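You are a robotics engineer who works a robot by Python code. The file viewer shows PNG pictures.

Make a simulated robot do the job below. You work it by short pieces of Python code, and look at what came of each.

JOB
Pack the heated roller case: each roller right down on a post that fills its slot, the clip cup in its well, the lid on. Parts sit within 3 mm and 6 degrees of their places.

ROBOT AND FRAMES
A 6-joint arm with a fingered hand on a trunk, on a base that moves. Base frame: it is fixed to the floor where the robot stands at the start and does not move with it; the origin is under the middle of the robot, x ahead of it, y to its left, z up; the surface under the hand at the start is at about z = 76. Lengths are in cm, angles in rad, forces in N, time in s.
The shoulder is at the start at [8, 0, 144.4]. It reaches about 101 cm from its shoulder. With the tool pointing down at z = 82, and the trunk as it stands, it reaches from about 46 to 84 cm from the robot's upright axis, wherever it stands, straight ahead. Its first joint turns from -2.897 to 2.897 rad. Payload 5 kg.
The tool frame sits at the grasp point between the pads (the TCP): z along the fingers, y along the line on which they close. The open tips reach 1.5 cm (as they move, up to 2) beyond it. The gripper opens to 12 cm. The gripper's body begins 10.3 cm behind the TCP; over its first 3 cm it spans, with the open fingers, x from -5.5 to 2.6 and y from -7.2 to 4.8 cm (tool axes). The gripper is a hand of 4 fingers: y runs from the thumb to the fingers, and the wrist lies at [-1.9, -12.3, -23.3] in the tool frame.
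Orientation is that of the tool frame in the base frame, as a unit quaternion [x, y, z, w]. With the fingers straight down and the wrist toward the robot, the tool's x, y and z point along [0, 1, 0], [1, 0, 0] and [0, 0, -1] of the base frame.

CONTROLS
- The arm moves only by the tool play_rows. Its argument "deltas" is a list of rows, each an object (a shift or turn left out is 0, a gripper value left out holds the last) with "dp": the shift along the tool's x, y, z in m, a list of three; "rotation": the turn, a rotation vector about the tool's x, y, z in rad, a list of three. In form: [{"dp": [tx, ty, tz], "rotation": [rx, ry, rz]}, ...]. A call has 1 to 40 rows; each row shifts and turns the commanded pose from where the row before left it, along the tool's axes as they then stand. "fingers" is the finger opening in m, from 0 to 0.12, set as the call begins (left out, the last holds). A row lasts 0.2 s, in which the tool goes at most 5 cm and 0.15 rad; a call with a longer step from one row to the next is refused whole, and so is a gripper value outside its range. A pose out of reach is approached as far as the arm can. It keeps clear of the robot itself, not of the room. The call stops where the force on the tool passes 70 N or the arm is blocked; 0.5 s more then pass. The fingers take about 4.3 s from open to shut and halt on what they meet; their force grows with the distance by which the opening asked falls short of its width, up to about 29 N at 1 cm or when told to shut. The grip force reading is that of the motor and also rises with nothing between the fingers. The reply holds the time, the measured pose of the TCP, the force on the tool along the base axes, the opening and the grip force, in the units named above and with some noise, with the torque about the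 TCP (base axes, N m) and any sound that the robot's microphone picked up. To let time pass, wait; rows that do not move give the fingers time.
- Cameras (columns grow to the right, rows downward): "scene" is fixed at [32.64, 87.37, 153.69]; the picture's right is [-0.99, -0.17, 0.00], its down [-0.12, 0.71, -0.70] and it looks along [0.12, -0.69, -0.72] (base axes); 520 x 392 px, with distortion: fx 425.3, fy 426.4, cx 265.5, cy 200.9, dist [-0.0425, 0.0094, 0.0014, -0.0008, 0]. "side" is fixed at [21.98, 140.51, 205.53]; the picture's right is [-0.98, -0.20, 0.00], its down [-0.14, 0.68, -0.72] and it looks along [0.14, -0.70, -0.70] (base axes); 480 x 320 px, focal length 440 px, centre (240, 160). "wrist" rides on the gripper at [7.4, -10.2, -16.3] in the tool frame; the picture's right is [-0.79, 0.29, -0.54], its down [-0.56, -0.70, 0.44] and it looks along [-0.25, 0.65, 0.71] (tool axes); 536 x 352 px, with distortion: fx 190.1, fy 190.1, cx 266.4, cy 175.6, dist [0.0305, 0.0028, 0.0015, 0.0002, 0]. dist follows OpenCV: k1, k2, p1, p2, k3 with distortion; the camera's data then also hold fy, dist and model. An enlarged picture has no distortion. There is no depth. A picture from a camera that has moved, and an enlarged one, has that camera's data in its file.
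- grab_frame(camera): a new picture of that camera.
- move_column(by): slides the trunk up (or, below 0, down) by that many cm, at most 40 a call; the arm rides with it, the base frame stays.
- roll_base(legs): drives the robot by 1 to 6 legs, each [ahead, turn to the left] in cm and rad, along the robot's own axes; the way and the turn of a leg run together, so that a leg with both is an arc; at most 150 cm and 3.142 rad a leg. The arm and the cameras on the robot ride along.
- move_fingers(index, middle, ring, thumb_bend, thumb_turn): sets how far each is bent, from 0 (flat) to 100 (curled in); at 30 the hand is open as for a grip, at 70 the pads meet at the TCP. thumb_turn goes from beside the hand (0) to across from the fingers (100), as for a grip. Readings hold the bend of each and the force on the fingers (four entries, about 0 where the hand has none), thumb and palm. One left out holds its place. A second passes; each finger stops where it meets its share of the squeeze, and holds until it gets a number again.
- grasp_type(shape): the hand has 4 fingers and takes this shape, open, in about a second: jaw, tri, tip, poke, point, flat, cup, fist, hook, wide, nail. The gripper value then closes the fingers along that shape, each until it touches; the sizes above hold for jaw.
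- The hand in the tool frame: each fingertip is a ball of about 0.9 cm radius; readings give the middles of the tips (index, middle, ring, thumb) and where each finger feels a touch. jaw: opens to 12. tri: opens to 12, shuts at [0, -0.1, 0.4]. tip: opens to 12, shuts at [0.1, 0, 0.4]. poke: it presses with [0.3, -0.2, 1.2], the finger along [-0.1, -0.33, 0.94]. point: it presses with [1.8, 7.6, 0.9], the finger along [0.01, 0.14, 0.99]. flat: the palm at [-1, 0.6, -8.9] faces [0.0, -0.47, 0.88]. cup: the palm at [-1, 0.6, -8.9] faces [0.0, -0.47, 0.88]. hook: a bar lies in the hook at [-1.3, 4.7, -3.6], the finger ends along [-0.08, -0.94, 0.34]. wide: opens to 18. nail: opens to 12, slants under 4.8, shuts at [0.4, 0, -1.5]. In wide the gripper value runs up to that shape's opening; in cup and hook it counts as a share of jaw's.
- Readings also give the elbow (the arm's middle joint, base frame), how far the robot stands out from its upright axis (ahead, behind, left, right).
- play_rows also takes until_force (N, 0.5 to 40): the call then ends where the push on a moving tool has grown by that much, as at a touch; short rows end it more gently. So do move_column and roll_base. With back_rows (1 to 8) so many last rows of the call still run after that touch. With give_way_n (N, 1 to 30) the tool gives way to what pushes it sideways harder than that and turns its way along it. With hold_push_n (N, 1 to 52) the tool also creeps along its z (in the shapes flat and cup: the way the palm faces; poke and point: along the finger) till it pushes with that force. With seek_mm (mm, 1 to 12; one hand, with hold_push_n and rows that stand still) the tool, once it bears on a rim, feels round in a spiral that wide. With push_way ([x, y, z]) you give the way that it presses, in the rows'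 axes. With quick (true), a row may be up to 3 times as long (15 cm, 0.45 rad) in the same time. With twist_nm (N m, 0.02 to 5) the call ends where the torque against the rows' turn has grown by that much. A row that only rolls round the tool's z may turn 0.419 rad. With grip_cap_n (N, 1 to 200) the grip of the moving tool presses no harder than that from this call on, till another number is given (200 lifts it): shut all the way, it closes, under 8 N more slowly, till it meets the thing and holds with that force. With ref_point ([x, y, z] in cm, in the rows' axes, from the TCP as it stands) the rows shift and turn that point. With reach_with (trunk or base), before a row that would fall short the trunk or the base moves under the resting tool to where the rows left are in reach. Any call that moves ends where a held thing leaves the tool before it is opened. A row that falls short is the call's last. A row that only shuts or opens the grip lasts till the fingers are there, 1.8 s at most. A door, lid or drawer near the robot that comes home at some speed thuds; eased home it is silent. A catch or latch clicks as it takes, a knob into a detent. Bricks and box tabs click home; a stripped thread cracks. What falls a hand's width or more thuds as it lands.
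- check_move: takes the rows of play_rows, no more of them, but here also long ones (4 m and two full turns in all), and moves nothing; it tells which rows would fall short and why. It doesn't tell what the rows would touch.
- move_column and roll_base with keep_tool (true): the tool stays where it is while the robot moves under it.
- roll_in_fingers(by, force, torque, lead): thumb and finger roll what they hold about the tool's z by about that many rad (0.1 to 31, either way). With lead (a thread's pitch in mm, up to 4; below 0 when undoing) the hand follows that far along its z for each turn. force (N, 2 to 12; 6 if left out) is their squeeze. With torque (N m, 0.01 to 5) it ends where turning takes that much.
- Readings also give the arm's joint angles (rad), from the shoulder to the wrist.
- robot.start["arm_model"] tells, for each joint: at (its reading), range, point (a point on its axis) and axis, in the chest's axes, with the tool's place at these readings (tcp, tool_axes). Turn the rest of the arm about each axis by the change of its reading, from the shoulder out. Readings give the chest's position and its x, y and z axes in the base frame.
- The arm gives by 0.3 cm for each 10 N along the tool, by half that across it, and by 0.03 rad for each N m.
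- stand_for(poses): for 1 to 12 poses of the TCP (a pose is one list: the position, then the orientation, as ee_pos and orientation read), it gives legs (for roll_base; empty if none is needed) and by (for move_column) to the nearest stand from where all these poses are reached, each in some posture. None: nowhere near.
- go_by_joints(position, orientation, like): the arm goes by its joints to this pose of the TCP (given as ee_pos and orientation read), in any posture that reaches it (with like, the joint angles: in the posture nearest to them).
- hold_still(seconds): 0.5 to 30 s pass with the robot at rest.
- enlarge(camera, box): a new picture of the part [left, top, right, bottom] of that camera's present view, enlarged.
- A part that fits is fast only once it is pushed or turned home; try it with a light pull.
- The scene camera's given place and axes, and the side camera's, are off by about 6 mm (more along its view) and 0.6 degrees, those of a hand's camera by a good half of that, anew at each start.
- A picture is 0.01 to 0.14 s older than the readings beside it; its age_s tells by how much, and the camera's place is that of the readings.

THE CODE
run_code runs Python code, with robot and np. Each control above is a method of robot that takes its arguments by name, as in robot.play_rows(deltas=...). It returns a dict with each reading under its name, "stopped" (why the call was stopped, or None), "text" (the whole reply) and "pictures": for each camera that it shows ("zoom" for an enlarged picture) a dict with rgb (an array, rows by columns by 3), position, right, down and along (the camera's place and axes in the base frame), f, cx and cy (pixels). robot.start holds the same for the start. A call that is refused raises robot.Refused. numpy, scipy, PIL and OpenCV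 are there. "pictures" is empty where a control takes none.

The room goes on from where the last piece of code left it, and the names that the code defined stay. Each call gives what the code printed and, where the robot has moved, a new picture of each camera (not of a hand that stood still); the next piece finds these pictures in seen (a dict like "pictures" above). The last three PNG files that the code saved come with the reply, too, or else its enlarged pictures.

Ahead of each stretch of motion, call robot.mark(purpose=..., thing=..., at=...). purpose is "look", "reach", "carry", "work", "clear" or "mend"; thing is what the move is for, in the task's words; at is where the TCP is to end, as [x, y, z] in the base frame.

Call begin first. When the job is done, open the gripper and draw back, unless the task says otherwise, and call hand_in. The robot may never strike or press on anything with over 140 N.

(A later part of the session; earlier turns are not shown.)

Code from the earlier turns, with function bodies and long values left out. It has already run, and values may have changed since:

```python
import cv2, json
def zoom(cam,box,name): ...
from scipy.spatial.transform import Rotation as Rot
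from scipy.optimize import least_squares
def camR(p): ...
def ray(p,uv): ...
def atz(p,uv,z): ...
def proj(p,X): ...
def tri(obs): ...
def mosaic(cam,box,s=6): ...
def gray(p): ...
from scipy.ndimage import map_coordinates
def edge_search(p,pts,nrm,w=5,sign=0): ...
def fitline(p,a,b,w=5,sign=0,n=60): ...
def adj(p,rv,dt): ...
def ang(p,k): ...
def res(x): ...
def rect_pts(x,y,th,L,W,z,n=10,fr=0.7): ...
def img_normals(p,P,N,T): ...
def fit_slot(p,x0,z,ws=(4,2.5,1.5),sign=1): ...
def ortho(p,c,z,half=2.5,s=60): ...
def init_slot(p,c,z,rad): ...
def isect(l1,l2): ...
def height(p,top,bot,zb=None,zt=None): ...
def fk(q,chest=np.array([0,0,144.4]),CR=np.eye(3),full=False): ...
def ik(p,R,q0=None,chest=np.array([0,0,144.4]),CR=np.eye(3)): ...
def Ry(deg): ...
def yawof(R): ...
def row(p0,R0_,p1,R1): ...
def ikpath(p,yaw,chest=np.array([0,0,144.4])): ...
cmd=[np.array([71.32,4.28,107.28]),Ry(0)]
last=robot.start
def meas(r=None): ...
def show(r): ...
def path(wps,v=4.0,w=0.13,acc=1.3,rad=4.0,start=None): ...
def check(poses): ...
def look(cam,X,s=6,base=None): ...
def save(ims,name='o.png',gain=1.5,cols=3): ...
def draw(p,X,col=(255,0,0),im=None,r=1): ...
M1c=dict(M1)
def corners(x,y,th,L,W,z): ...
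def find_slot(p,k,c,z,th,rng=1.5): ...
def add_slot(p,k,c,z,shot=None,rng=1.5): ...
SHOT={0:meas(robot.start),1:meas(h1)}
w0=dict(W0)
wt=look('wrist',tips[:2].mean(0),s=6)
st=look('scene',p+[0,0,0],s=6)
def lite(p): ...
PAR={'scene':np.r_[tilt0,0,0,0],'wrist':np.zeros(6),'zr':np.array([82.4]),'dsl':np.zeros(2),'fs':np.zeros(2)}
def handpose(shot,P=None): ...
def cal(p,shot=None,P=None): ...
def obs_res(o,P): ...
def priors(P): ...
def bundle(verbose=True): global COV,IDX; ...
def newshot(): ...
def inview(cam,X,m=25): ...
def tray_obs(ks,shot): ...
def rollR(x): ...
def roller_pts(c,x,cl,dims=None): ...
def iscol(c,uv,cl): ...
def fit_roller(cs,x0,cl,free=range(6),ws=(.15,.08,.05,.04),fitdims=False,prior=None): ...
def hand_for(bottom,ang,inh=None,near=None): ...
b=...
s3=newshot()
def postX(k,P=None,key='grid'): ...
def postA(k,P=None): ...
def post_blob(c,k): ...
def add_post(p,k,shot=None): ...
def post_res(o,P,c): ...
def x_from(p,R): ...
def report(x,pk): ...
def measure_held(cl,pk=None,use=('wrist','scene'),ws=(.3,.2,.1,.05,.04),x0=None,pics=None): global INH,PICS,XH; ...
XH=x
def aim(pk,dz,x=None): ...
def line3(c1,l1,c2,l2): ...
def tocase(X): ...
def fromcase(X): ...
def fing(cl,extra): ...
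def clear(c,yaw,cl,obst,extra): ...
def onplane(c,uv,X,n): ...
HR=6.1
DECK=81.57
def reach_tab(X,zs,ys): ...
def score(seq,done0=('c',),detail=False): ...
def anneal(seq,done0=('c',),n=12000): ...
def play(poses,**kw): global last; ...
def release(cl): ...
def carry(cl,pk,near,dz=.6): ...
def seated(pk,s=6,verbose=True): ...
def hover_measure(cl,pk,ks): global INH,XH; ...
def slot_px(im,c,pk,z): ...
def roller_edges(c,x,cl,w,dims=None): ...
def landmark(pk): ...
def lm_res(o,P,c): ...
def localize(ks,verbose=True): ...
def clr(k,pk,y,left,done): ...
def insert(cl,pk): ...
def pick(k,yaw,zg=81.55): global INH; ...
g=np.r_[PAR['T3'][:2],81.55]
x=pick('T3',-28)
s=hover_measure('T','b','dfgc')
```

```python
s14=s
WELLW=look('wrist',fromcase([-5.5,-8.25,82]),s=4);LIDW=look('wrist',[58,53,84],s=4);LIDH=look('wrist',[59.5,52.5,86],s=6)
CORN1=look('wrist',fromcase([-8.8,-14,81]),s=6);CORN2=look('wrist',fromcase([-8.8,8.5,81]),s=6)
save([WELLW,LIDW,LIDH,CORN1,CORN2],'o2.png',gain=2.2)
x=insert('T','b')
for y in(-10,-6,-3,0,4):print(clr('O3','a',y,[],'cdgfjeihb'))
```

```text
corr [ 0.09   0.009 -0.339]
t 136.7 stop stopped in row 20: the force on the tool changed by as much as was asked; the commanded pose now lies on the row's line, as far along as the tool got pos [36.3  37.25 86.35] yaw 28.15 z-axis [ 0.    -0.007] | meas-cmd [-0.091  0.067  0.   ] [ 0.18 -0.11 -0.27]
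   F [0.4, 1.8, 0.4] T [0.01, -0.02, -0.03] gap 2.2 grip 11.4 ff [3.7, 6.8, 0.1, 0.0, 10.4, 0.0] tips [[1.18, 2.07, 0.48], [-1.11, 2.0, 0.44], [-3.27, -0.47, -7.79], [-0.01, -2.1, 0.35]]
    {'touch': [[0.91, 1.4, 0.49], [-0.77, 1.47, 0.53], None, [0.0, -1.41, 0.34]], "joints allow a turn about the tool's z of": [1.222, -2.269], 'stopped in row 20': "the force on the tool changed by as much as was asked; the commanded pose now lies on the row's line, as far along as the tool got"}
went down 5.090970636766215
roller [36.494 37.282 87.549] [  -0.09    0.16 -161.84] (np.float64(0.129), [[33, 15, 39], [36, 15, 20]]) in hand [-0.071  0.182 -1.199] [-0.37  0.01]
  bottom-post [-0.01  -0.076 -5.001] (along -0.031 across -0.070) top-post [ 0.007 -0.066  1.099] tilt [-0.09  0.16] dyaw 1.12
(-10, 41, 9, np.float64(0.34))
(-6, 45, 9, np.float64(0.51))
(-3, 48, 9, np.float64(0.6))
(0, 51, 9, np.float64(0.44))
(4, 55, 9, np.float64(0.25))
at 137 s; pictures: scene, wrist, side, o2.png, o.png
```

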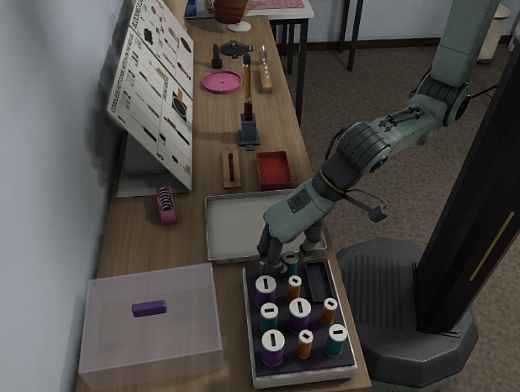

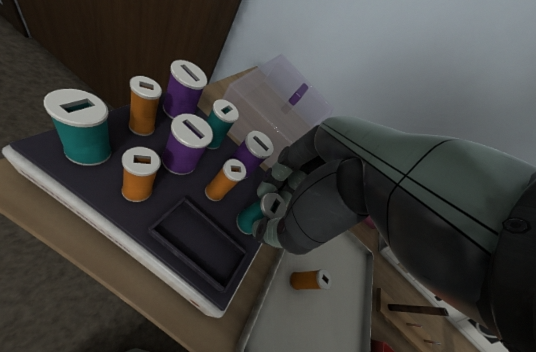

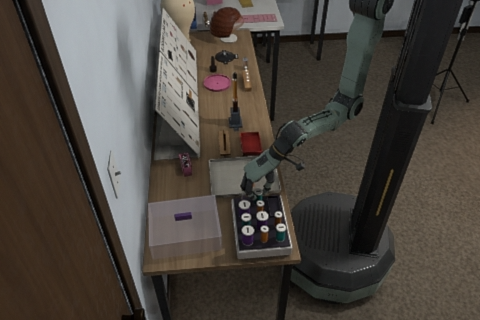

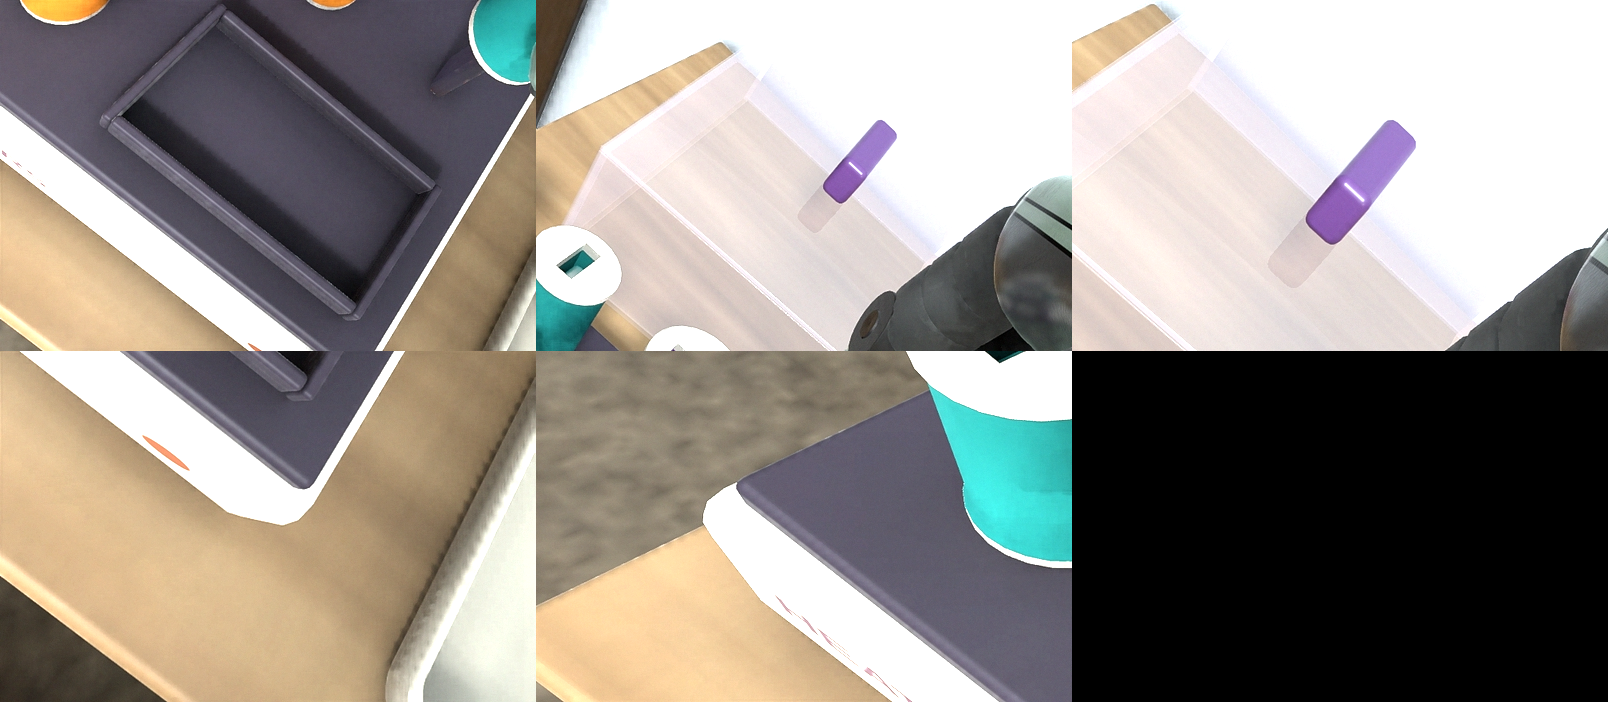

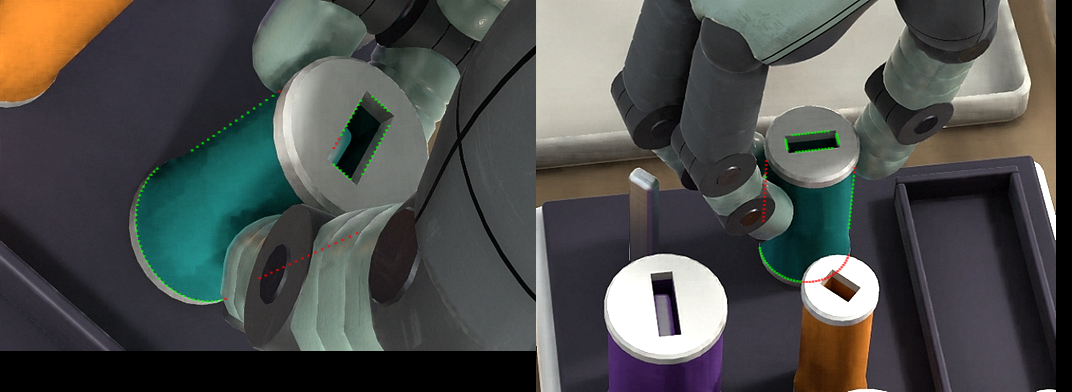

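```python
g=np.r_[PAR['O3'][:2],81.55]
assert check(path([(np.r_[cmd[0][:2],93],cmd[1]),(np.r_[g[:2],91],Ry(-4)),(g,Ry(-4))],rad=3.5))
release('T');x=pick('O3',-4);seated('b');landmark('b')
assert abs(np.degrees(x[3:5])).max()<5 and last['gripper_force']>6
carry('O','a',47,dz=.7)
s=hover_measure('O','a','dfgbe')
```

```text
t 138.2 stop None pos [36.31 37.23 86.31] yaw 28.15 z-axis [-0.001 -0.009] | meas-cmd [-0.081  0.047 -0.04 ] [ 0.08 -0.06 -0.27]
   F [0.4, 0.6, -0.2] T [0.03, -0.02, -0.03] gap 3.26 grip 0.1 ff [0.1, 0.0, 0.0, 0.1, 0.1, 0.0] tips [[1.21, 2.58, 0.48], [-1.06, 2.67, 0.54], [-3.3, -0.81, -6.64], [0.03, -2.6, 0.38]]
    {'mean force': [-0.17, 0.34, 0.37], "joints allow a turn about the tool's z of": [1.222, -2.269]}
t 141.0 stop None pos [40.62 25.32 81.48] yaw -3.81 z-axis [0. 0.] | meas-cmd [-0.061 -0.08  -0.07 ] [0.   0.   0.19]
   F [0.3, -0.5, 0.7] T [0.01, 0.03, 0.01] gap 3.26 grip 0.0 ff [0.0, 0.1, 0.1, 0.0, 0.0, 0.0] tips [[1.21, 2.58, 0.48], [-1.06, 2.67, 0.54], [-3.3, -0.81, -6.64], [0.03, -2.6, 0.38]]
    {"joints allow a turn about the tool's z of": [1.047, -2.618]}
t 142.5 stop None pos [40.61 25.33 81.5 ] yaw -3.81 z-axis [0. 0.] | meas-cmd [-0.071 -0.07  -0.05 ] [0.   0.   0.19]
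   F [-0.7, -0.8, 0.3] T [-0.02, -0.01, 0.0] gap 1.41 grip 10.4 ff [4.7, 5.4, 0.0, 0.1, 9.5, 0.1] tips [[1.08, 1.83, 0.43], [-1.1, 1.59, 0.51], [-3.29, -0.77, -7.06], [0.07, -1.68, 0.39]]
    {'mean force': [-0.14, 0.19, 0.08], 'touch': [[0.77, 1.25, 0.47], [-0.7, 1.1, 0.58], None, [0.09, -0.98, 0.45]], "joints allow a turn about the tool's z of": [1.047, -2.618]}
roller [40.951 25.231 82.583] [ -0.02   0.4  100.44] (np.float64(0.106), [[33, 16, 40], [36, 22, 40]]) in hand [-0.077  0.347 -1.083] [0.05 0.4 ]
wrist-only [40.899 25.41  82.727] [ -0.155   0.278 100.551] (np.float64(0.063), [[33, 16, 40]]) [ 0.099  0.283 -1.227]
seated b (np.float64(0.053), [[36, 28, 20]]) top-post [-0.024  0.     1.194] dyaw 1.10
LM b [-0.027 -0.026  1.14 ] [1.683 0.685] 0.054
t 146.0 stop None pos [41.59 38.6  91.97] yaw 47.55 z-axis [-0.001  0.003] | meas-cmd [-0.05  -0.094 -0.03 ] [-0.17  0.12 -0.13]
   F [0.3, 0.4, -0.1] T [0.01, 0.01, -0.02] gap 1.41 grip 9.4 ff [4.8, 5.2, 0.1, 0.0, 9.4, 0.0] tips [[1.08, 1.83, 0.43], [-1.1, 1.59, 0.51], [-3.33, -0.49, -7.74], [0.07, -1.68, 0.39]]
    {'touch': [[0.89, 1.15, 0.46], [-0.72, 1.14, 0.44], None, [0.08, -1.02, 0.4]], "joints allow a turn about the tool's z of": [1.571, -1.745]}
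roller [41.753 38.996 93.218] [  0.06  -0.19 152.23] (np.float64(0.066), [[31, 16, 36]]) in hand [ 0.15   0.404 -1.247] [ 0.24 -0.11]
  bottom-post [0.016 0.039 0.669] (along 0.004 across -0.042) top-post [-0.004  0.032  6.769] tilt [ 0.06 -0.19] dyaw 0.19
  LM d [0.086 0.136] [1.085 0.691] 0.06 True
  LM f [0.074 0.151] [2.29  0.691] 0.06 True
  LM g [0.072 0.133] [1.089 0.69 ] 0.06 True
  LM b [0.083 0.132] [1.695 0.684] 0.04 True
  LM e [0.095 0.164] [1.695 0.687] 0.04 True
shot 15 [-0.012  0.011 -0.005] [-0.07  -0.123 -0.041] 1.028562239674972
(np.float64(0.065), [[31, 16, 38]])
  bottom-post [-0.056 -0.086  0.628] (along 0.009 across 0.102) top-post [-0.075 -0.091  6.728] tilt [ 0.05 -0.18] dyaw 0.18
(np.float64(0.075), [[31, 16, 38], [34, 15, 40]])
  bottom-post [-0.038 -0.08   0.59 ] (along -0.004 across 0.088) top-post [-0.04  -0.084  6.69 ] tilt [ 0.04 -0.02] dyaw 0.30
scene only (np.float64(0.043), [[34, 15, 40]])
  bottom-post [-0.046 -0.082  0.59 ] (along 0.002 across 0.094) top-post [-0.029 -0.088  6.69 ] tilt [0.06 0.16] dyaw 0.27
at 146 s; pictures: scene, wrist, side, o.png
```

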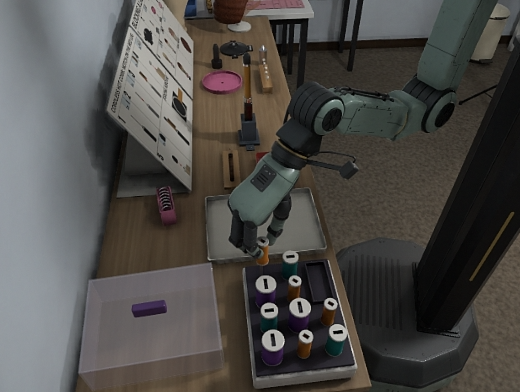

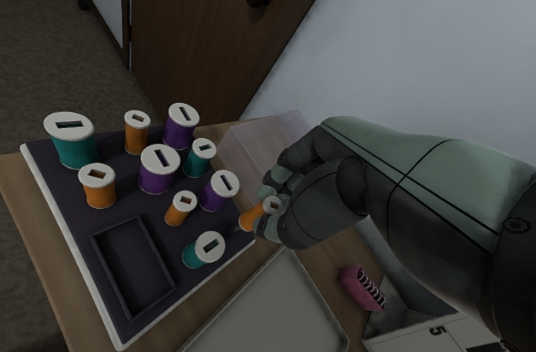

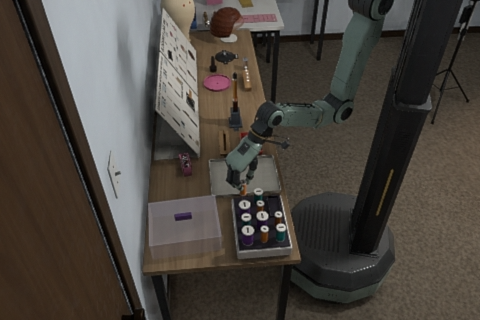

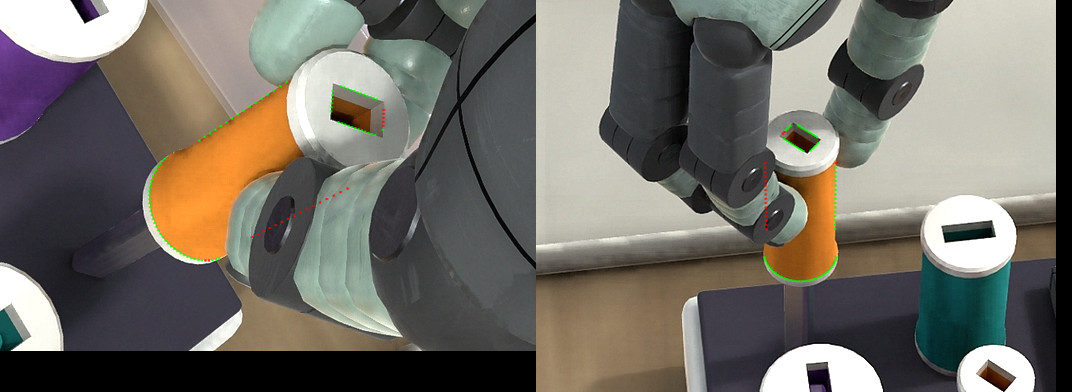

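```python
s15=s
WELLW2=look('wrist',fromcase([-5.5,-8.25,82]),s=3);CUPW=look('wrist',[68.5,20.5,79],s=6)
x=insert('O','a')
WELLS=look('scene',fromcase([-5.5,-8.25,82]),s=6);CUPS=look('scene',[68.5,20.5,79],s=6)
up=lambda p,f=1.7:cv2.resize(p['rgb'],None,fx=f,fy=f,interpolation=cv2.INTER_CUBIC)
save([up(WELLW2),up(WELLS)],'o2.png',gain=3);save([up(CUPW),up(CUPS)],'o3.png',gain=2)
```

```text
corr [ 0.038  0.083 -0.39 ]
t 150.7 stop stopped in row 21: the force on the tool changed by as much as was asked; the commanded pose now lies on the row's line, as far along as the tool got pos [41.66 38.8  86.37] yaw 47.55 z-axis [-0.     0.004] | meas-cmd [-0.019  0.023  0.   ] [-0.02  0.06  0.17]
   F [-0.2, -0.5, 1.5] T [-0.02, 0.01, 0.0] gap 1.42 grip 9.8 ff [5.1, 5.7, 0.1, 0.0, 10.1, 0.0] tips [[1.08, 1.83, 0.43], [-1.1, 1.59, 0.51], [-3.33, -0.49, -7.74], [0.08, -1.77, 0.37]]
    {'touch': [[0.77, 1.17, 0.49], [-0.68, 1.07, 0.45], None, [0.12, -1.07, 0.46]], "joints allow a turn about the tool's z of": [1.745, -2.269], 'stopped in row 21': "the force on the tool changed by as much as was asked; the commanded pose now lies on the row's line, as far along as the tool got"}
went down 5.040524462986539
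roller [41.765 39.133 87.786] [ -0.18  -0.34 152.2 ] (np.float64(0.153), [[36, 16, 13], [36, 14, 6]]) in hand [ 0.152  0.321 -1.414] [0.56 0.08]
  bottom-post [ 0.044  0.15  -4.764] (along 0.031 across -0.153) top-post [0.008 0.17  1.336] tilt [-0.18 -0.34] dyaw 0.15
at 151 s; pictures: scene, wrist, side, o.png, o2.png, o3.png
```

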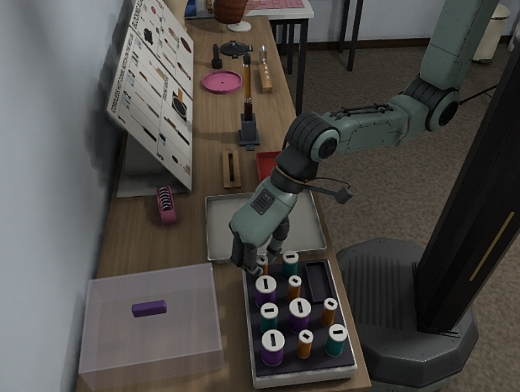

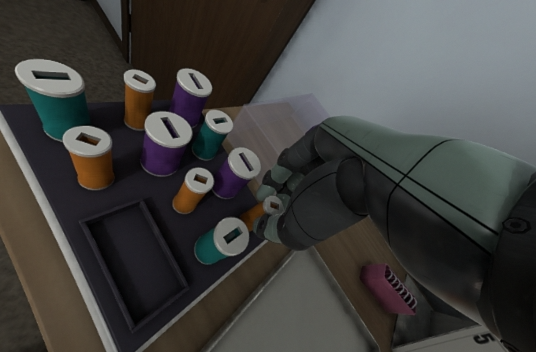

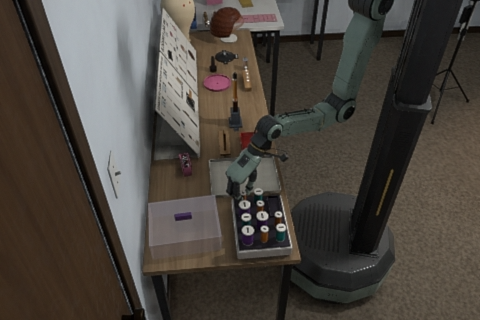

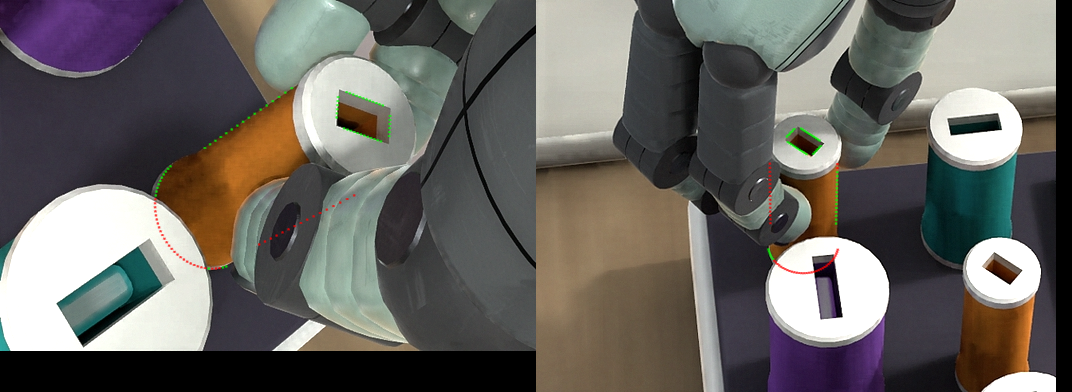

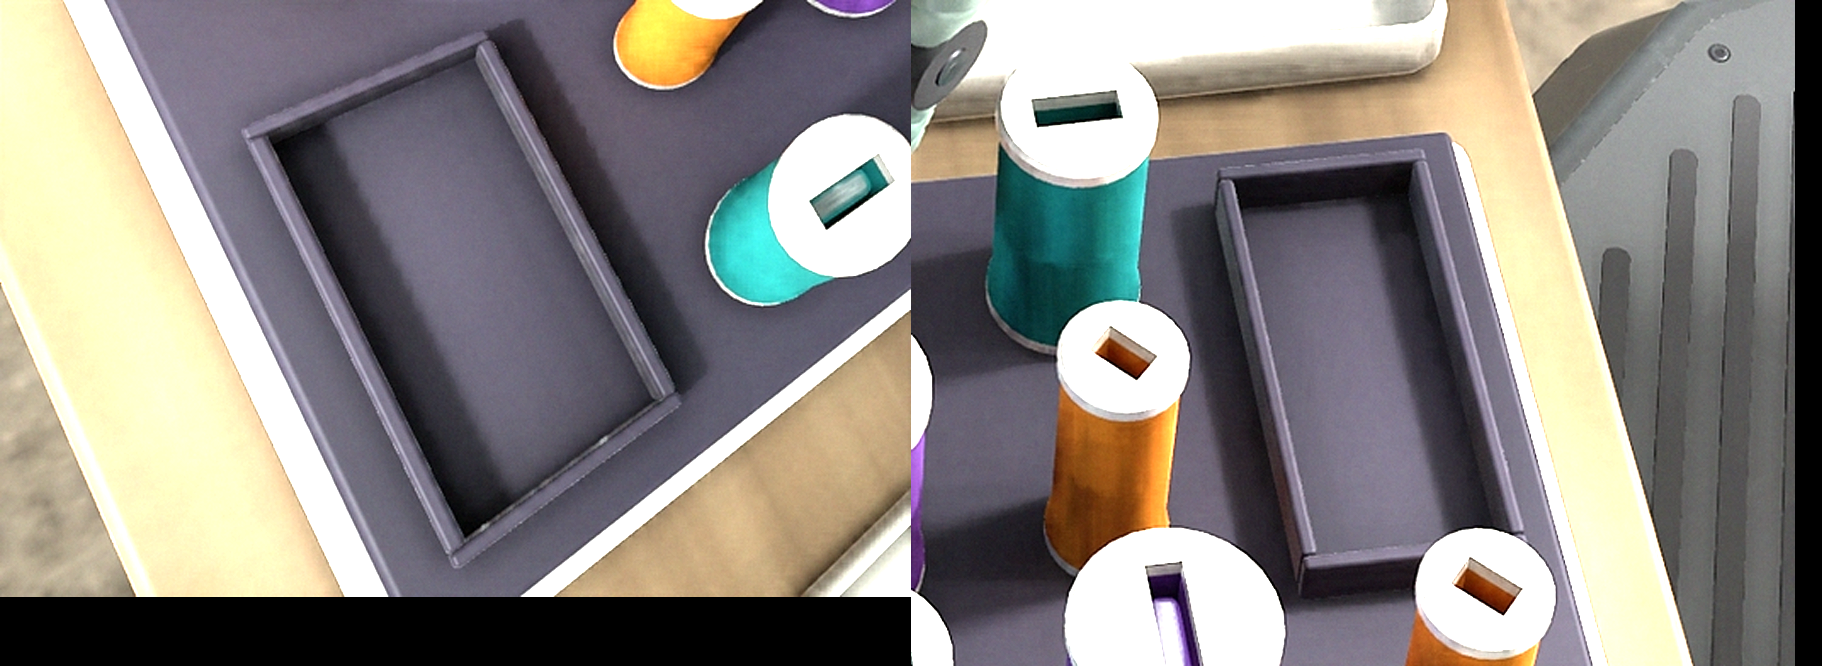

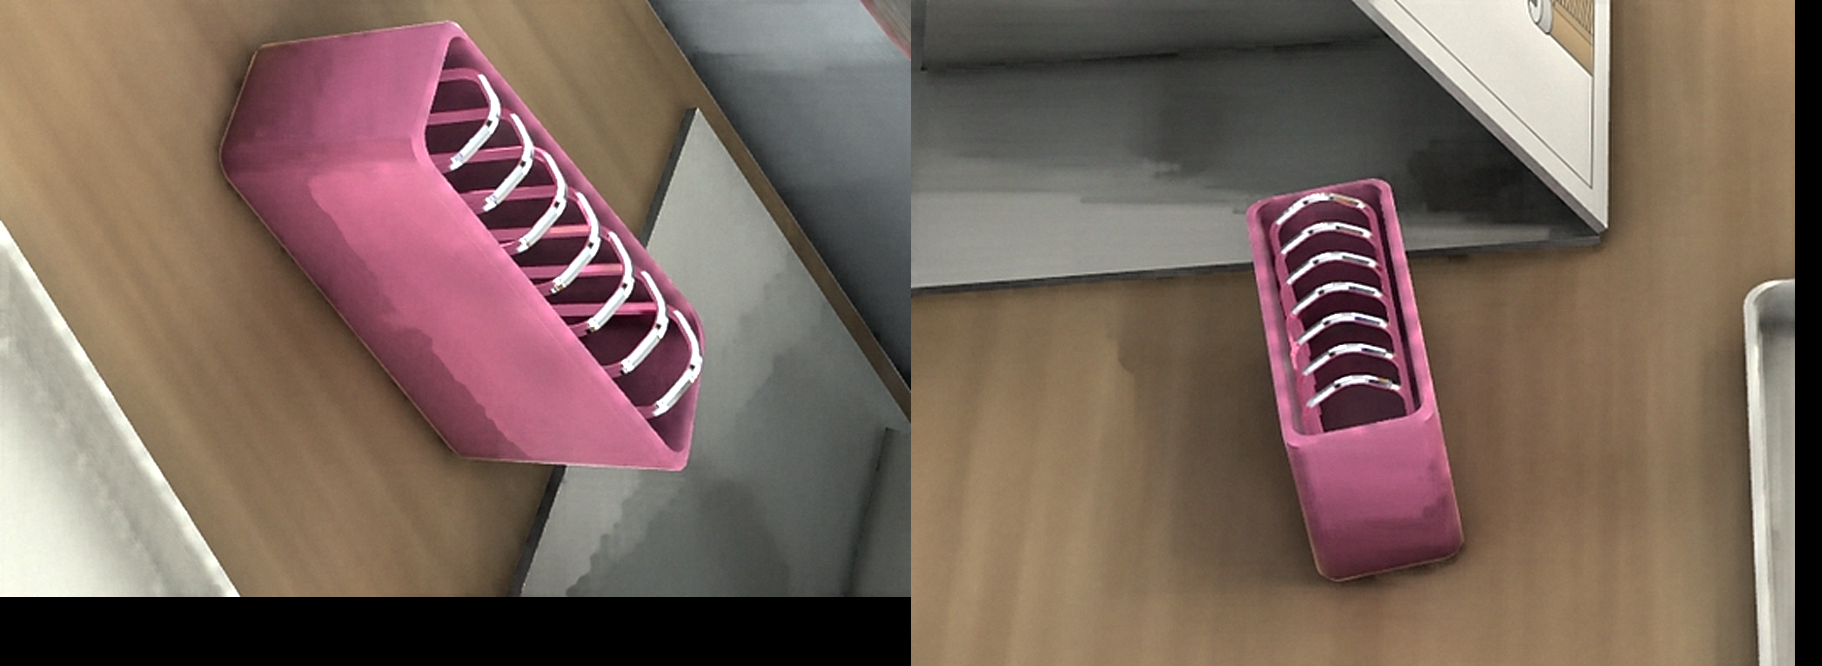

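```python
dn=lambda u,f=1.7:(np.array(u,float)+.5)/f-.5
cw=cal(WELLW2,s15);cs_=cal(WELLS)
for a_,b_ in[((268,136),(1511,535)),((477,43),(1314,555)),((660,399),(1232,180)),((463,545),(1415,161))]:
    X,e=tri([(cw,dn(a_)),(cs_,dn((b_[0]-911,b_[1])))]);print('inner',tocase(X),e[0])
def box_verts(x,dims):
    L,W,H,r=dims[:4];tp=dims[4] if len(dims)>4 else 0;V=[]
    for z,s in((0,0),(-H,tp)):
        for i,(sx,sy) in enumerate([(1,1),(-1,1),(-1,-1),(1,-1)]):
            for a in np.linspace(0,np.pi/2,5)+i*np.pi/2: V.append([sx*(L/2-r-s)+r*np.cos(a),sy*(W/2-r-s)+r*np.sin(a),z])
    return np.array(V)@rollR(x).T+x[:3]
from scipy.spatial import ConvexHull
def hull_dist(c,V,q):
    eq=ConvexHull(proj(c,V)).equations;return (q@eq[:,:2].T+eq[:,2]).max(1)
def hull_samples(c,V,step=5):
    uv=proj(c,V);h=uv[ConvexHull(uv).vertices];P=[];N=[]
    for a,b in zip(h,np.roll(h,-1,0)):
        L=np.linalg.norm(b-a);n=int(L/step)
        for t in (np.arange(n)+.5)/max(n,1): P.append(a+(b-a)*t);N.append(np.array([b[1]-a[1],a[0]-b[0]])/L)
    return np.array(P),np.array(N)
def hsv_at(c,uv):
    G=gray(c);v=np.stack([map_coordinates(G[...,k],[uv[:,1],uv[:,0]],order=1,mode='nearest') for k in range(3)],-1)
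    return cv2.cvtColor((v[None]/255).astype(np.float32),cv2.COLOR_RGB2HSV)[0]
def pink(c,uv):
    h=hsv_at(c,uv);return (h[:,0]>305)&(h[:,0]<355)&(h[:,1]>.3)
def fit_box(cs,x0,dims,free,dfree,col=pink,ws=(.6,.3,.15,.08),prior=None,valid=None):
    x=np.array(x0,float);dims=np.array(dims,float);free=list(free);dfree=list(dfree)
    for w in ws:
        E=[]
        for c in cs:
            a,n=hull_samples(c,box_verts(x,dims));sc=c['f']/np.linalg.norm(x[:3]-c['position']);ww=max(2,w*sc)
            ss=np.arange(-ww,ww+.1,.5);m=np.array([col(c,a+s*n) for s in ss]).T
            tr=m[:,:-1]&~m[:,1:];has=tr.any(1);i=len(ss)-2-tr[:,::-1].argmax(1)
            q,mm=edge_search(c,a+ss[i][:,None]*n,n,1.5);H,W=c['rgb'].shape[:2]
            ok=has&(q[:,0]>3)&(q[:,0]<W-4)&(q[:,1]>3)&(q[:,1]<H-4)
            if valid is not None: ok&=valid(c,q)
            E.append(q[ok])
        def f(y):
            xx=x.copy();dd=dims.copy();xx[free]=y[:len(free)];dd[dfree]=y[len(free):]
            return np.concatenate([hull_dist(c,box_verts(xx,dd),q) for c,q in zip(cs,E)]+([prior(xx)] if prior else []))
        r=least_squares(f,np.r_[x[free],dims[dfree]],loss='cauchy',f_scale=.5 if w<.2 else 1.5);x[free]=r.x[:len(free)];dims[dfree]=r.x[len(free):]
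    ims=[]
    for c,q in zip(cs,E):
        im=np.clip(c['rgb']*1.8,0,255).astype(np.uint8);uv=proj(c,box_verts(x,dims))
        for u in(uv[:20],uv[20:]):cv2.polylines(im,[(u*16).astype(np.int32)],True,(0,255,0),1,cv2.LINE_AA,4)
        for u in q: cv2.circle(im,(int(u[0]*16),int(u[1]*16)),12,(255,255,0),1,cv2.LINE_AA,4)
        ims.append(im)
    return x,dims,(np.median(abs(r.fun)).round(3),[len(q) for q in E]),ims
cc=np.array([atz(cal(CUPS),dn((u-911,v)),81) for u,v in[(1243,201),(1388,176),(1437,420),(1286,451)]]);print(cc,cc.mean(0))
xc,dcup,e,ims=fit_box([cal(CUPW,s15),cal(CUPS),cal(w0,0)],[*cc.mean(0),0,0,np.radians(117)],[8.5,3.5,4.6,.4,0],[0,1,2,5],[0,1,2,3,4]);print(xc,np.degrees(xc[5]),dcup,e);save(ims,gain=1)
```

```text
inner [-7.457 -3.93  82.446] 0.042296805179186714
inner [-3.679 -3.873 82.535] 0.011374281353328557
inner [ -3.743 -12.572  82.519] 0.024018756067915568
inner [ -7.503 -12.592  82.564] 0.009784065330125316
[[72.384 17.94  81.   ]
 [69.202 16.458 81.   ]
 [65.385 24.048 81.   ]
 [68.49  25.612 81.   ]] [68.865 21.015 81.   ]
[68.84  21.07  81.128  0.     0.     2.036] 116.67903652225657 [ 8.475  3.493  4.719  0.493 -0.004] (np.float64(0.205), [137, 99, 52])
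at 151 s; pictures: o.png
```

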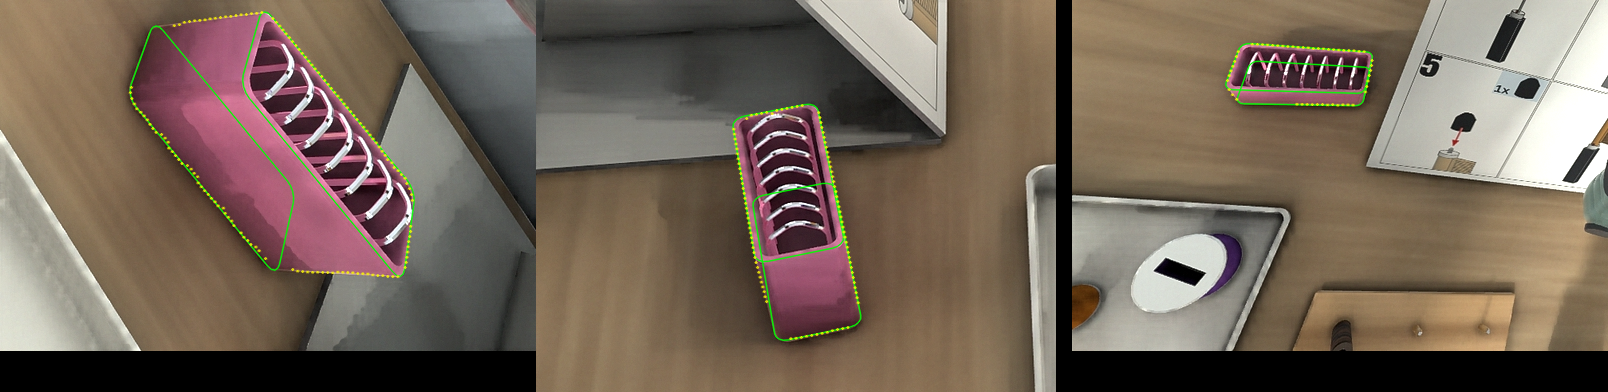

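```python
p,R=handpose(1)
X,e=tri([(cal(wt,1),dn((433,70))),(cal(st),dn((1160-911,380)))]);print('DIP open6',R.T@(X-p),e)
print('PIP open6',R.T@(onplane(cal(st),dn((1120-911,282)),p+R[:,0]*2.2,R[:,0])-p))
p,R=handpose(s3);cb=cal(b)
for nm,uv,xx in[('DIP',(722-536,217),2.05),('PIP',(693-536,170),2.2),('thumbIP',(942-536,117),1.0)]: print(nm,R.T@(onplane(cb,uv,p+R[:,0]*xx,R[:,0])-p))
# board edge
SC=cal(M1c);B0=atz(SC,(727,249),76.5);B1=atz(SC,(275,287),76.5);print(B0,B1,np.degrees(np.arctan2(*(B1-B0)[1::-1])))
bu=(B1-B0)/np.linalg.norm(B1-B0);bn=np.array([-bu[1],bu[0],0])
print('edge by plane',onplane(SC,(470,3),B0,bn))
print('edge tri',line3(cal(w0,0),((295,166),(358,0)),SC,((720,243),(470,3))))
sb=look('scene',[76,16,90],s=2.5);sd=look('side',[76,16,90],s=2.5);save([sb,sd])
```

```text
DIP open6 [ 2.248  4.433 -1.336] [np.float64(0.01864641649739801), np.float64(0.018646416497403936)]
PIP open6 [ 2.2    4.977 -4.12 ]
DIP [ 2.05   2.998 -1.195]
PIP [ 2.2    3.833 -3.991]
thumbIP [ 1.    -3.93  -2.087]
[65.267 13.113 76.5  ] [83.49  18.826 76.5  ] 17.405986294678105
edge by plane [73.082 15.563 90.941]
edge tri [[65.552 13.091 76.791]
 [73.117 15.5   90.885]]
at 151 s; pictures: o.png
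```

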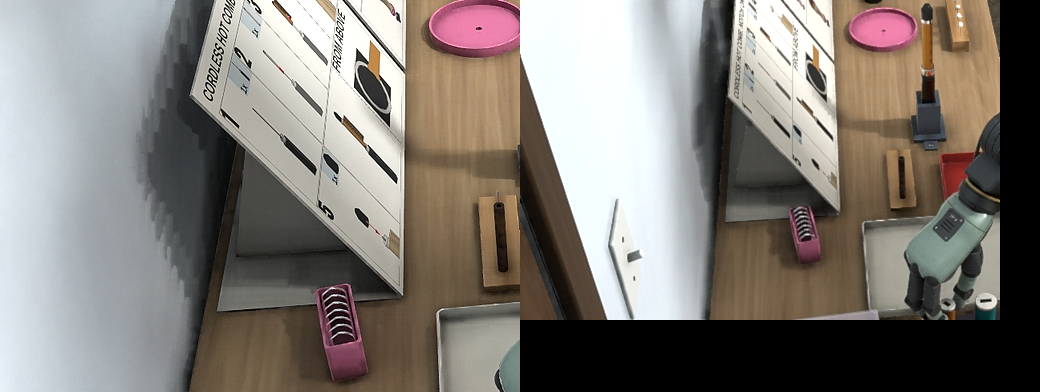

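```python
Rg=Ry(np.degrees(xc[5])-90)@Rot.from_rotvec([np.radians(-5),0,0]).as_matrix()
g=np.r_[xc[:2],80.43]+Rg[:,0]*.28+Ry(26.7)[:,1]*.1
ps=path([(np.r_[cmd[0][:2],93],cmd[1]),(np.r_[g[:2],88.5],Rg),(g,Rg)],rad=3.5)
q,e,m=ik(g,Rg,last['joint angles']);print(q,e,m,fk(q,full=True)[2][3:])
assert check(ps)
release('O')
robot.mark(purpose='reach',thing='clip cup',at=g.tolist())
r=play(ps,fingers=.05)
assert not r['stopped'] and max(r['finger forces'])<1
r=play([tuple(cmd)],fingers=0.0,grip_cap_n=11)
seated('a');landmark('a')
def nomcam(im):
    p,R=meas();w=dict(im);w['position']=p+R@[7.38,-10.22,-16.27];return cal(w)
cw=look('wrist',xc[:3]-[0,0,2],s=3.5);cs_=look('scene',xc[:3]-[0,0,2],s=6)
x,_,e,ims=fit_box([nomcam(cw),cal(cs_)],xc,dcup,range(6),[],ws=(.3,.15,.08));print(x[:3],np.degrees(x[3:]),e);save(ims,gain=1)
```

```text
[-0.264  0.328  0.     1.223  0.181 -0.836 -0.273] 1.840323109462779e-10 1.1707793127933082 [[ 24.183   4.37  107.112]
 [ 34.613   7.197 103.026]
 [ 56.914  13.224 102.573]
 [ 61.106  15.328  97.371]]
t 152.2 stop None pos [41.66 38.82 86.37] yaw 47.55 z-axis [-0.     0.004] | meas-cmd [-0.019  0.043  0.   ] [-0.02  0.06  0.17]
   F [-0.6, -0.5, 0.1] T [0.03, 0.04, 0.0] gap 2.92 grip 0.0 ff [0.0, 0.0, 0.1, 0.0, 0.0, 0.0] tips [[1.28, 2.32, 0.57], [-1.1, 2.31, 0.35], [-3.3, -0.82, -6.64], [0.0, -2.45, 0.3]]
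    {'mean force': [0.11, 0.06, 0.47], "joints allow a turn about the tool's z of": [1.745, -2.269]}
t 155.7 stop None pos [68.75 21.38 80.46] yaw 26.75 z-axis [0.077 0.034] | meas-cmd [-0.054  0.015  0.03 ] [-0.28  0.02  0.07]
   F [-0.3, -0.3, -0.2] T [0.01, 0.02, -0.03] gap 4.91 grip 0.1 ff [0.1, 0.1, 0.1, 0.0, 0.1, 0.0] tips [[1.23, 3.3, 0.55], [-1.15, 3.43, 0.38], [-3.3, -0.82, -6.64], [-0.05, -3.5, 0.39]]
    {"joints allow a turn about the tool's z of": [1.745, -1.222]}
t 157.6 stop None pos [68.77 21.37 80.45] yaw 26.75 z-axis [0.077 0.034] | meas-cmd [-0.034  0.005  0.02 ] [-0.28  0.02  0.07]
   F [0.5, 0.4, 0.3] T [-0.03, -0.01, 0.01] gap 3.11 grip 11.0 ff [5.6, 3.6, 0.0, 0.1, 9.2, 0.1] tips [[1.12, 2.27, 0.52], [-1.1, 2.32, 0.4], [-3.26, -0.81, -7.18], [0.01, -2.67, 0.28]]
    {'mean force': [-0.09, 0.09, 0.22], 'touch': [[1.15, 1.64, 0.41], [-1.15, 1.61, 0.36], None, [0.0, -1.9, 0.38]], "joints allow a turn about the tool's z of": [1.745, -1.222]}
seated a (np.float64(0.086), [[36, 30, 5]]) top-post [0.018 0.    1.074] dyaw 0.80
LM a [0.006 0.046 1.14 ] [1.089 0.682] 0.07
[68.783 21.093 81.163] [  0.897  -1.166 118.431] (np.float64(0.257), [74, 88])
at 158 s; pictures: scene, wrist, side, o.png
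```

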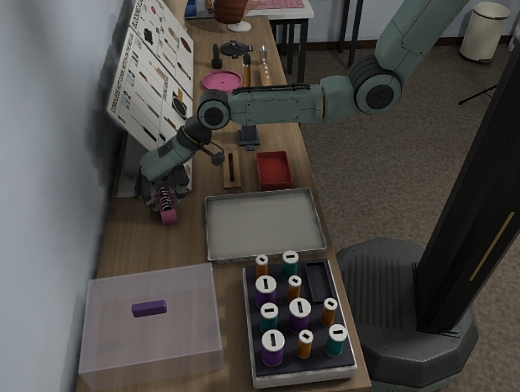

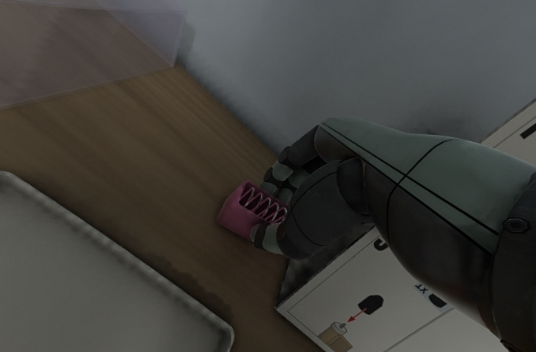

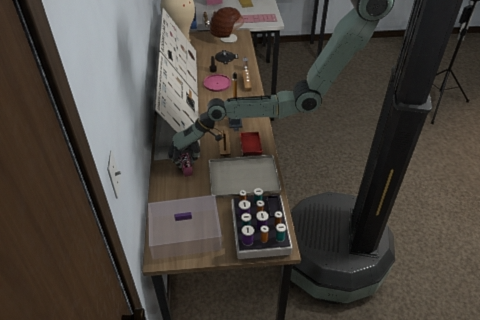

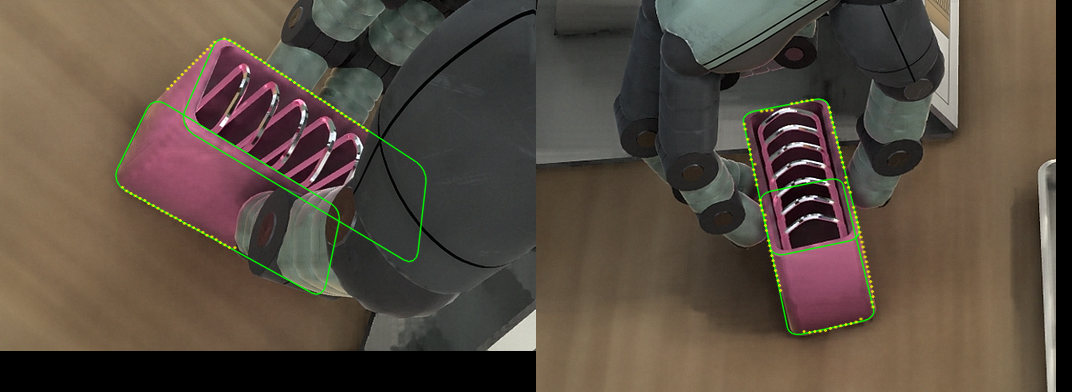

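```python
p,R=meas();INH=(R.T@(x[:3]-p),R.T@rollR(x));print(INH)
WELL=fromcase([-5.6,-8.25,DECK]);wa=PAR['grid'][2]+np.pi/2
tp,tR=hand_for(WELL+[0,0,1.8+dcup[2]-HR],wa,near=17);print(tp,yawof(tR))
ps=path([(np.r_[cmd[0][:2]+[-1,.5],90],cmd[1]),(np.r_[(cmd[0][:2]+tp[:2])/2,94],Rot.from_matrix([cmd[1],tR]).mean().as_matrix()),(np.r_[tp[:2],94.5],tR),(tp,tR)],rad=3.5,v=3.5,acc=1.1)
assert check(ps)
robot.mark(purpose='carry',thing='clip cup',at=(tp-[0,0,1.8]).tolist())
r=play(ps)
def cup_measure(ks):
    global XH
    p,R=meas();x0=x_from(p+R@INH[0],R@INH[1]);s=localize(ks)
    cw=look('wrist',x0[:3]-[0,0,3],s=3);cs_=look('scene',x0[:3]-[0,0,3],s=5)
    x,_,e,ims=fit_box([cal(cw,s),cal(cs_)],x0,dcup,range(6),[],ws=(.5,.3,.15,.08));bot=x[:3]-rollR(x)[:,2]*dcup[2]
    print('top',tocase(x[:3]),'bottom',tocase(bot),'tilt',np.degrees(x[3:5]),'dyaw',np.degrees(x[5]-wa),e);save(ims,gain=1.2);XH=x;return x
cup_measure('gj')
```

```text
(array([-0.256, -0.052, -0.719]), array([[ 1.   , -0.029, -0.009],
       [-0.029, -0.998,  0.06 ],
       [-0.011, -0.059, -0.998]]))
[30.349 38.612 87.372] 15.381356498250245
t 161.9 stop None pos [30.31 38.56 87.37] yaw 15.53 z-axis [0.065 0.003] | meas-cmd [-0.039 -0.052 -0.002] [-0.24 -0.31  0.14]
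   F [-0.9, 1.0, -0.7] T [-0.01, 0.03, 0.03] gap 3.07 grip 10.9 ff [6.6, 3.3, 0.0, 0.0, 9.7, 0.0] tips [[1.12, 2.27, 0.52], [-1.1, 2.32, 0.4], [-3.38, -0.48, -7.8], [0.09, -2.65, 0.28]]
    {'touch': [[1.03, 1.6, 0.36], [-1.11, 1.56, 0.29], None, [0.14, -1.88, 0.42]], "joints allow a turn about the tool's z of": [0.873, -2.443]}
  LM g [ 0.061 -0.002] [1.089 0.687] 0.04 True
  LM j [ 0.057 -0.015] [1.688 0.689] 0.04 True
shot 16 [0.003 0.001 0.004] [-0.061  0.006  0.005] 0.5069837689695872
top [-5.603 -8.174 88.045] bottom [-6.241 -8.237 83.37 ] tilt [-3.009  7.206] dyaw -1.7362742105710587 (np.float64(0.264), [72, 43])
at 162 s; pictures: scene, wrist, side, o.png
```

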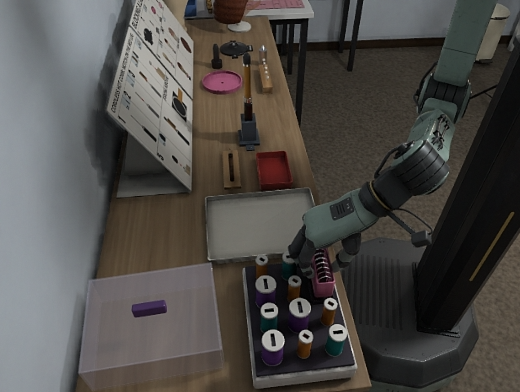

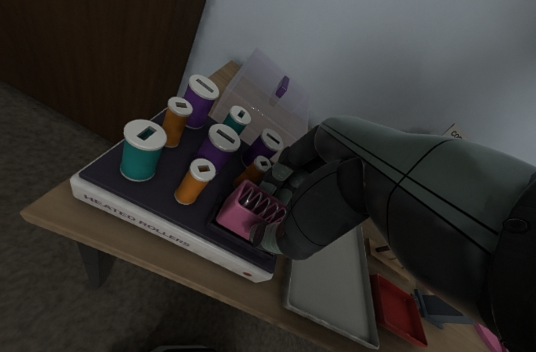

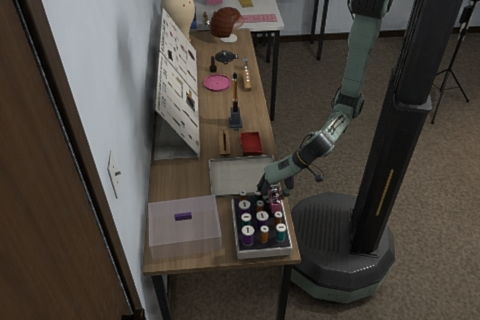

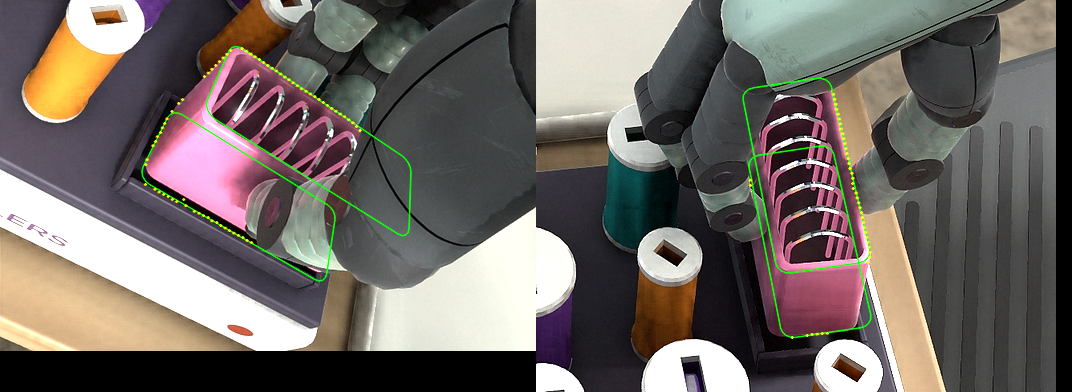

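```python
s16=max(SHOT);p,R=meas();x0=x_from(p+R@INH[0],R@INH[1])
cw=look('wrist',x0[:3]-[0,0,2.5]+R[:,0]*1.5,s=4);cs_=look('scene',x0[:3]-[0,0,3],s=6)
print(hsv_at(cal(cs_),proj(cal(cs_),[x0[:3]+rollR(x0)@[4.24,a,-z] for a in(-1.2,0,1.2) for z in(1,4)])))
print(hsv_at(cal(cw,s16),proj(cal(cw,s16),[x0[:3]+rollR(x0)@[a,1.75,-z] for a in(3.5,2) for z in(1,4)]+[fromcase([-8.3,-4,DECK]),fromcase([-5,-2,DECK])])))
def pink2(c,uv):
    h=hsv_at(c,uv);return (h[:,0]>300)&(h[:,0]<358)&(h[:,1]>.2)&(h[:,2]>.12)
for cs in([cal(cw,s16)],[cal(cw,s16),cal(cs_)]):
    x,_,e,ims=fit_box(cs,x0,dcup,range(6),[],ws=(.5,.3,.15,.08),col=pink2,prior=lambda xx:np.r_[(xx-x0)[:3]/.3,(xx-x0)[3:]/.05]);bot=x[:3]-rollR(x)[:,2]*dcup[2]
    print('top',tocase(x[:3]),'bottom',tocase(bot),'tilt',np.degrees(x[3:5]),'dyaw',np.degrees(x[5]-wa),e)
save([up({'rgb':i}) for i in ims]+[up(cw)*1.8,up(cs_)*1.8],gain=1,cols=2)
```

```text
[[337.8     0.491   0.304]
 [338.141   0.568   0.176]
 [339.819   0.48    0.341]
 [342.937   0.576   0.212]
 [338.811   0.478   0.396]
 [345.416   0.554   0.248]]
[[336.134   0.462   0.592]
 [337.373   0.461   0.545]
 [335.955   0.464   0.34 ]
 [337.788   0.462   0.548]
 [259.742   0.154   0.136]
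 [270.831   0.186   0.136]]
top [-5.714 -8.181 87.952] bottom [-5.77  -8.314 83.236] tilt [-1.741  0.177] dyaw -1.9110686828704664 (np.float64(0.136), [113])
top [-5.669 -8.209 87.915] bottom [-5.754 -8.323 83.199] tilt [-1.625  0.588] dyaw -1.7248183783115474 (np.float64(0.177), [113, 98])
at 162 s; pictures: o.png
```

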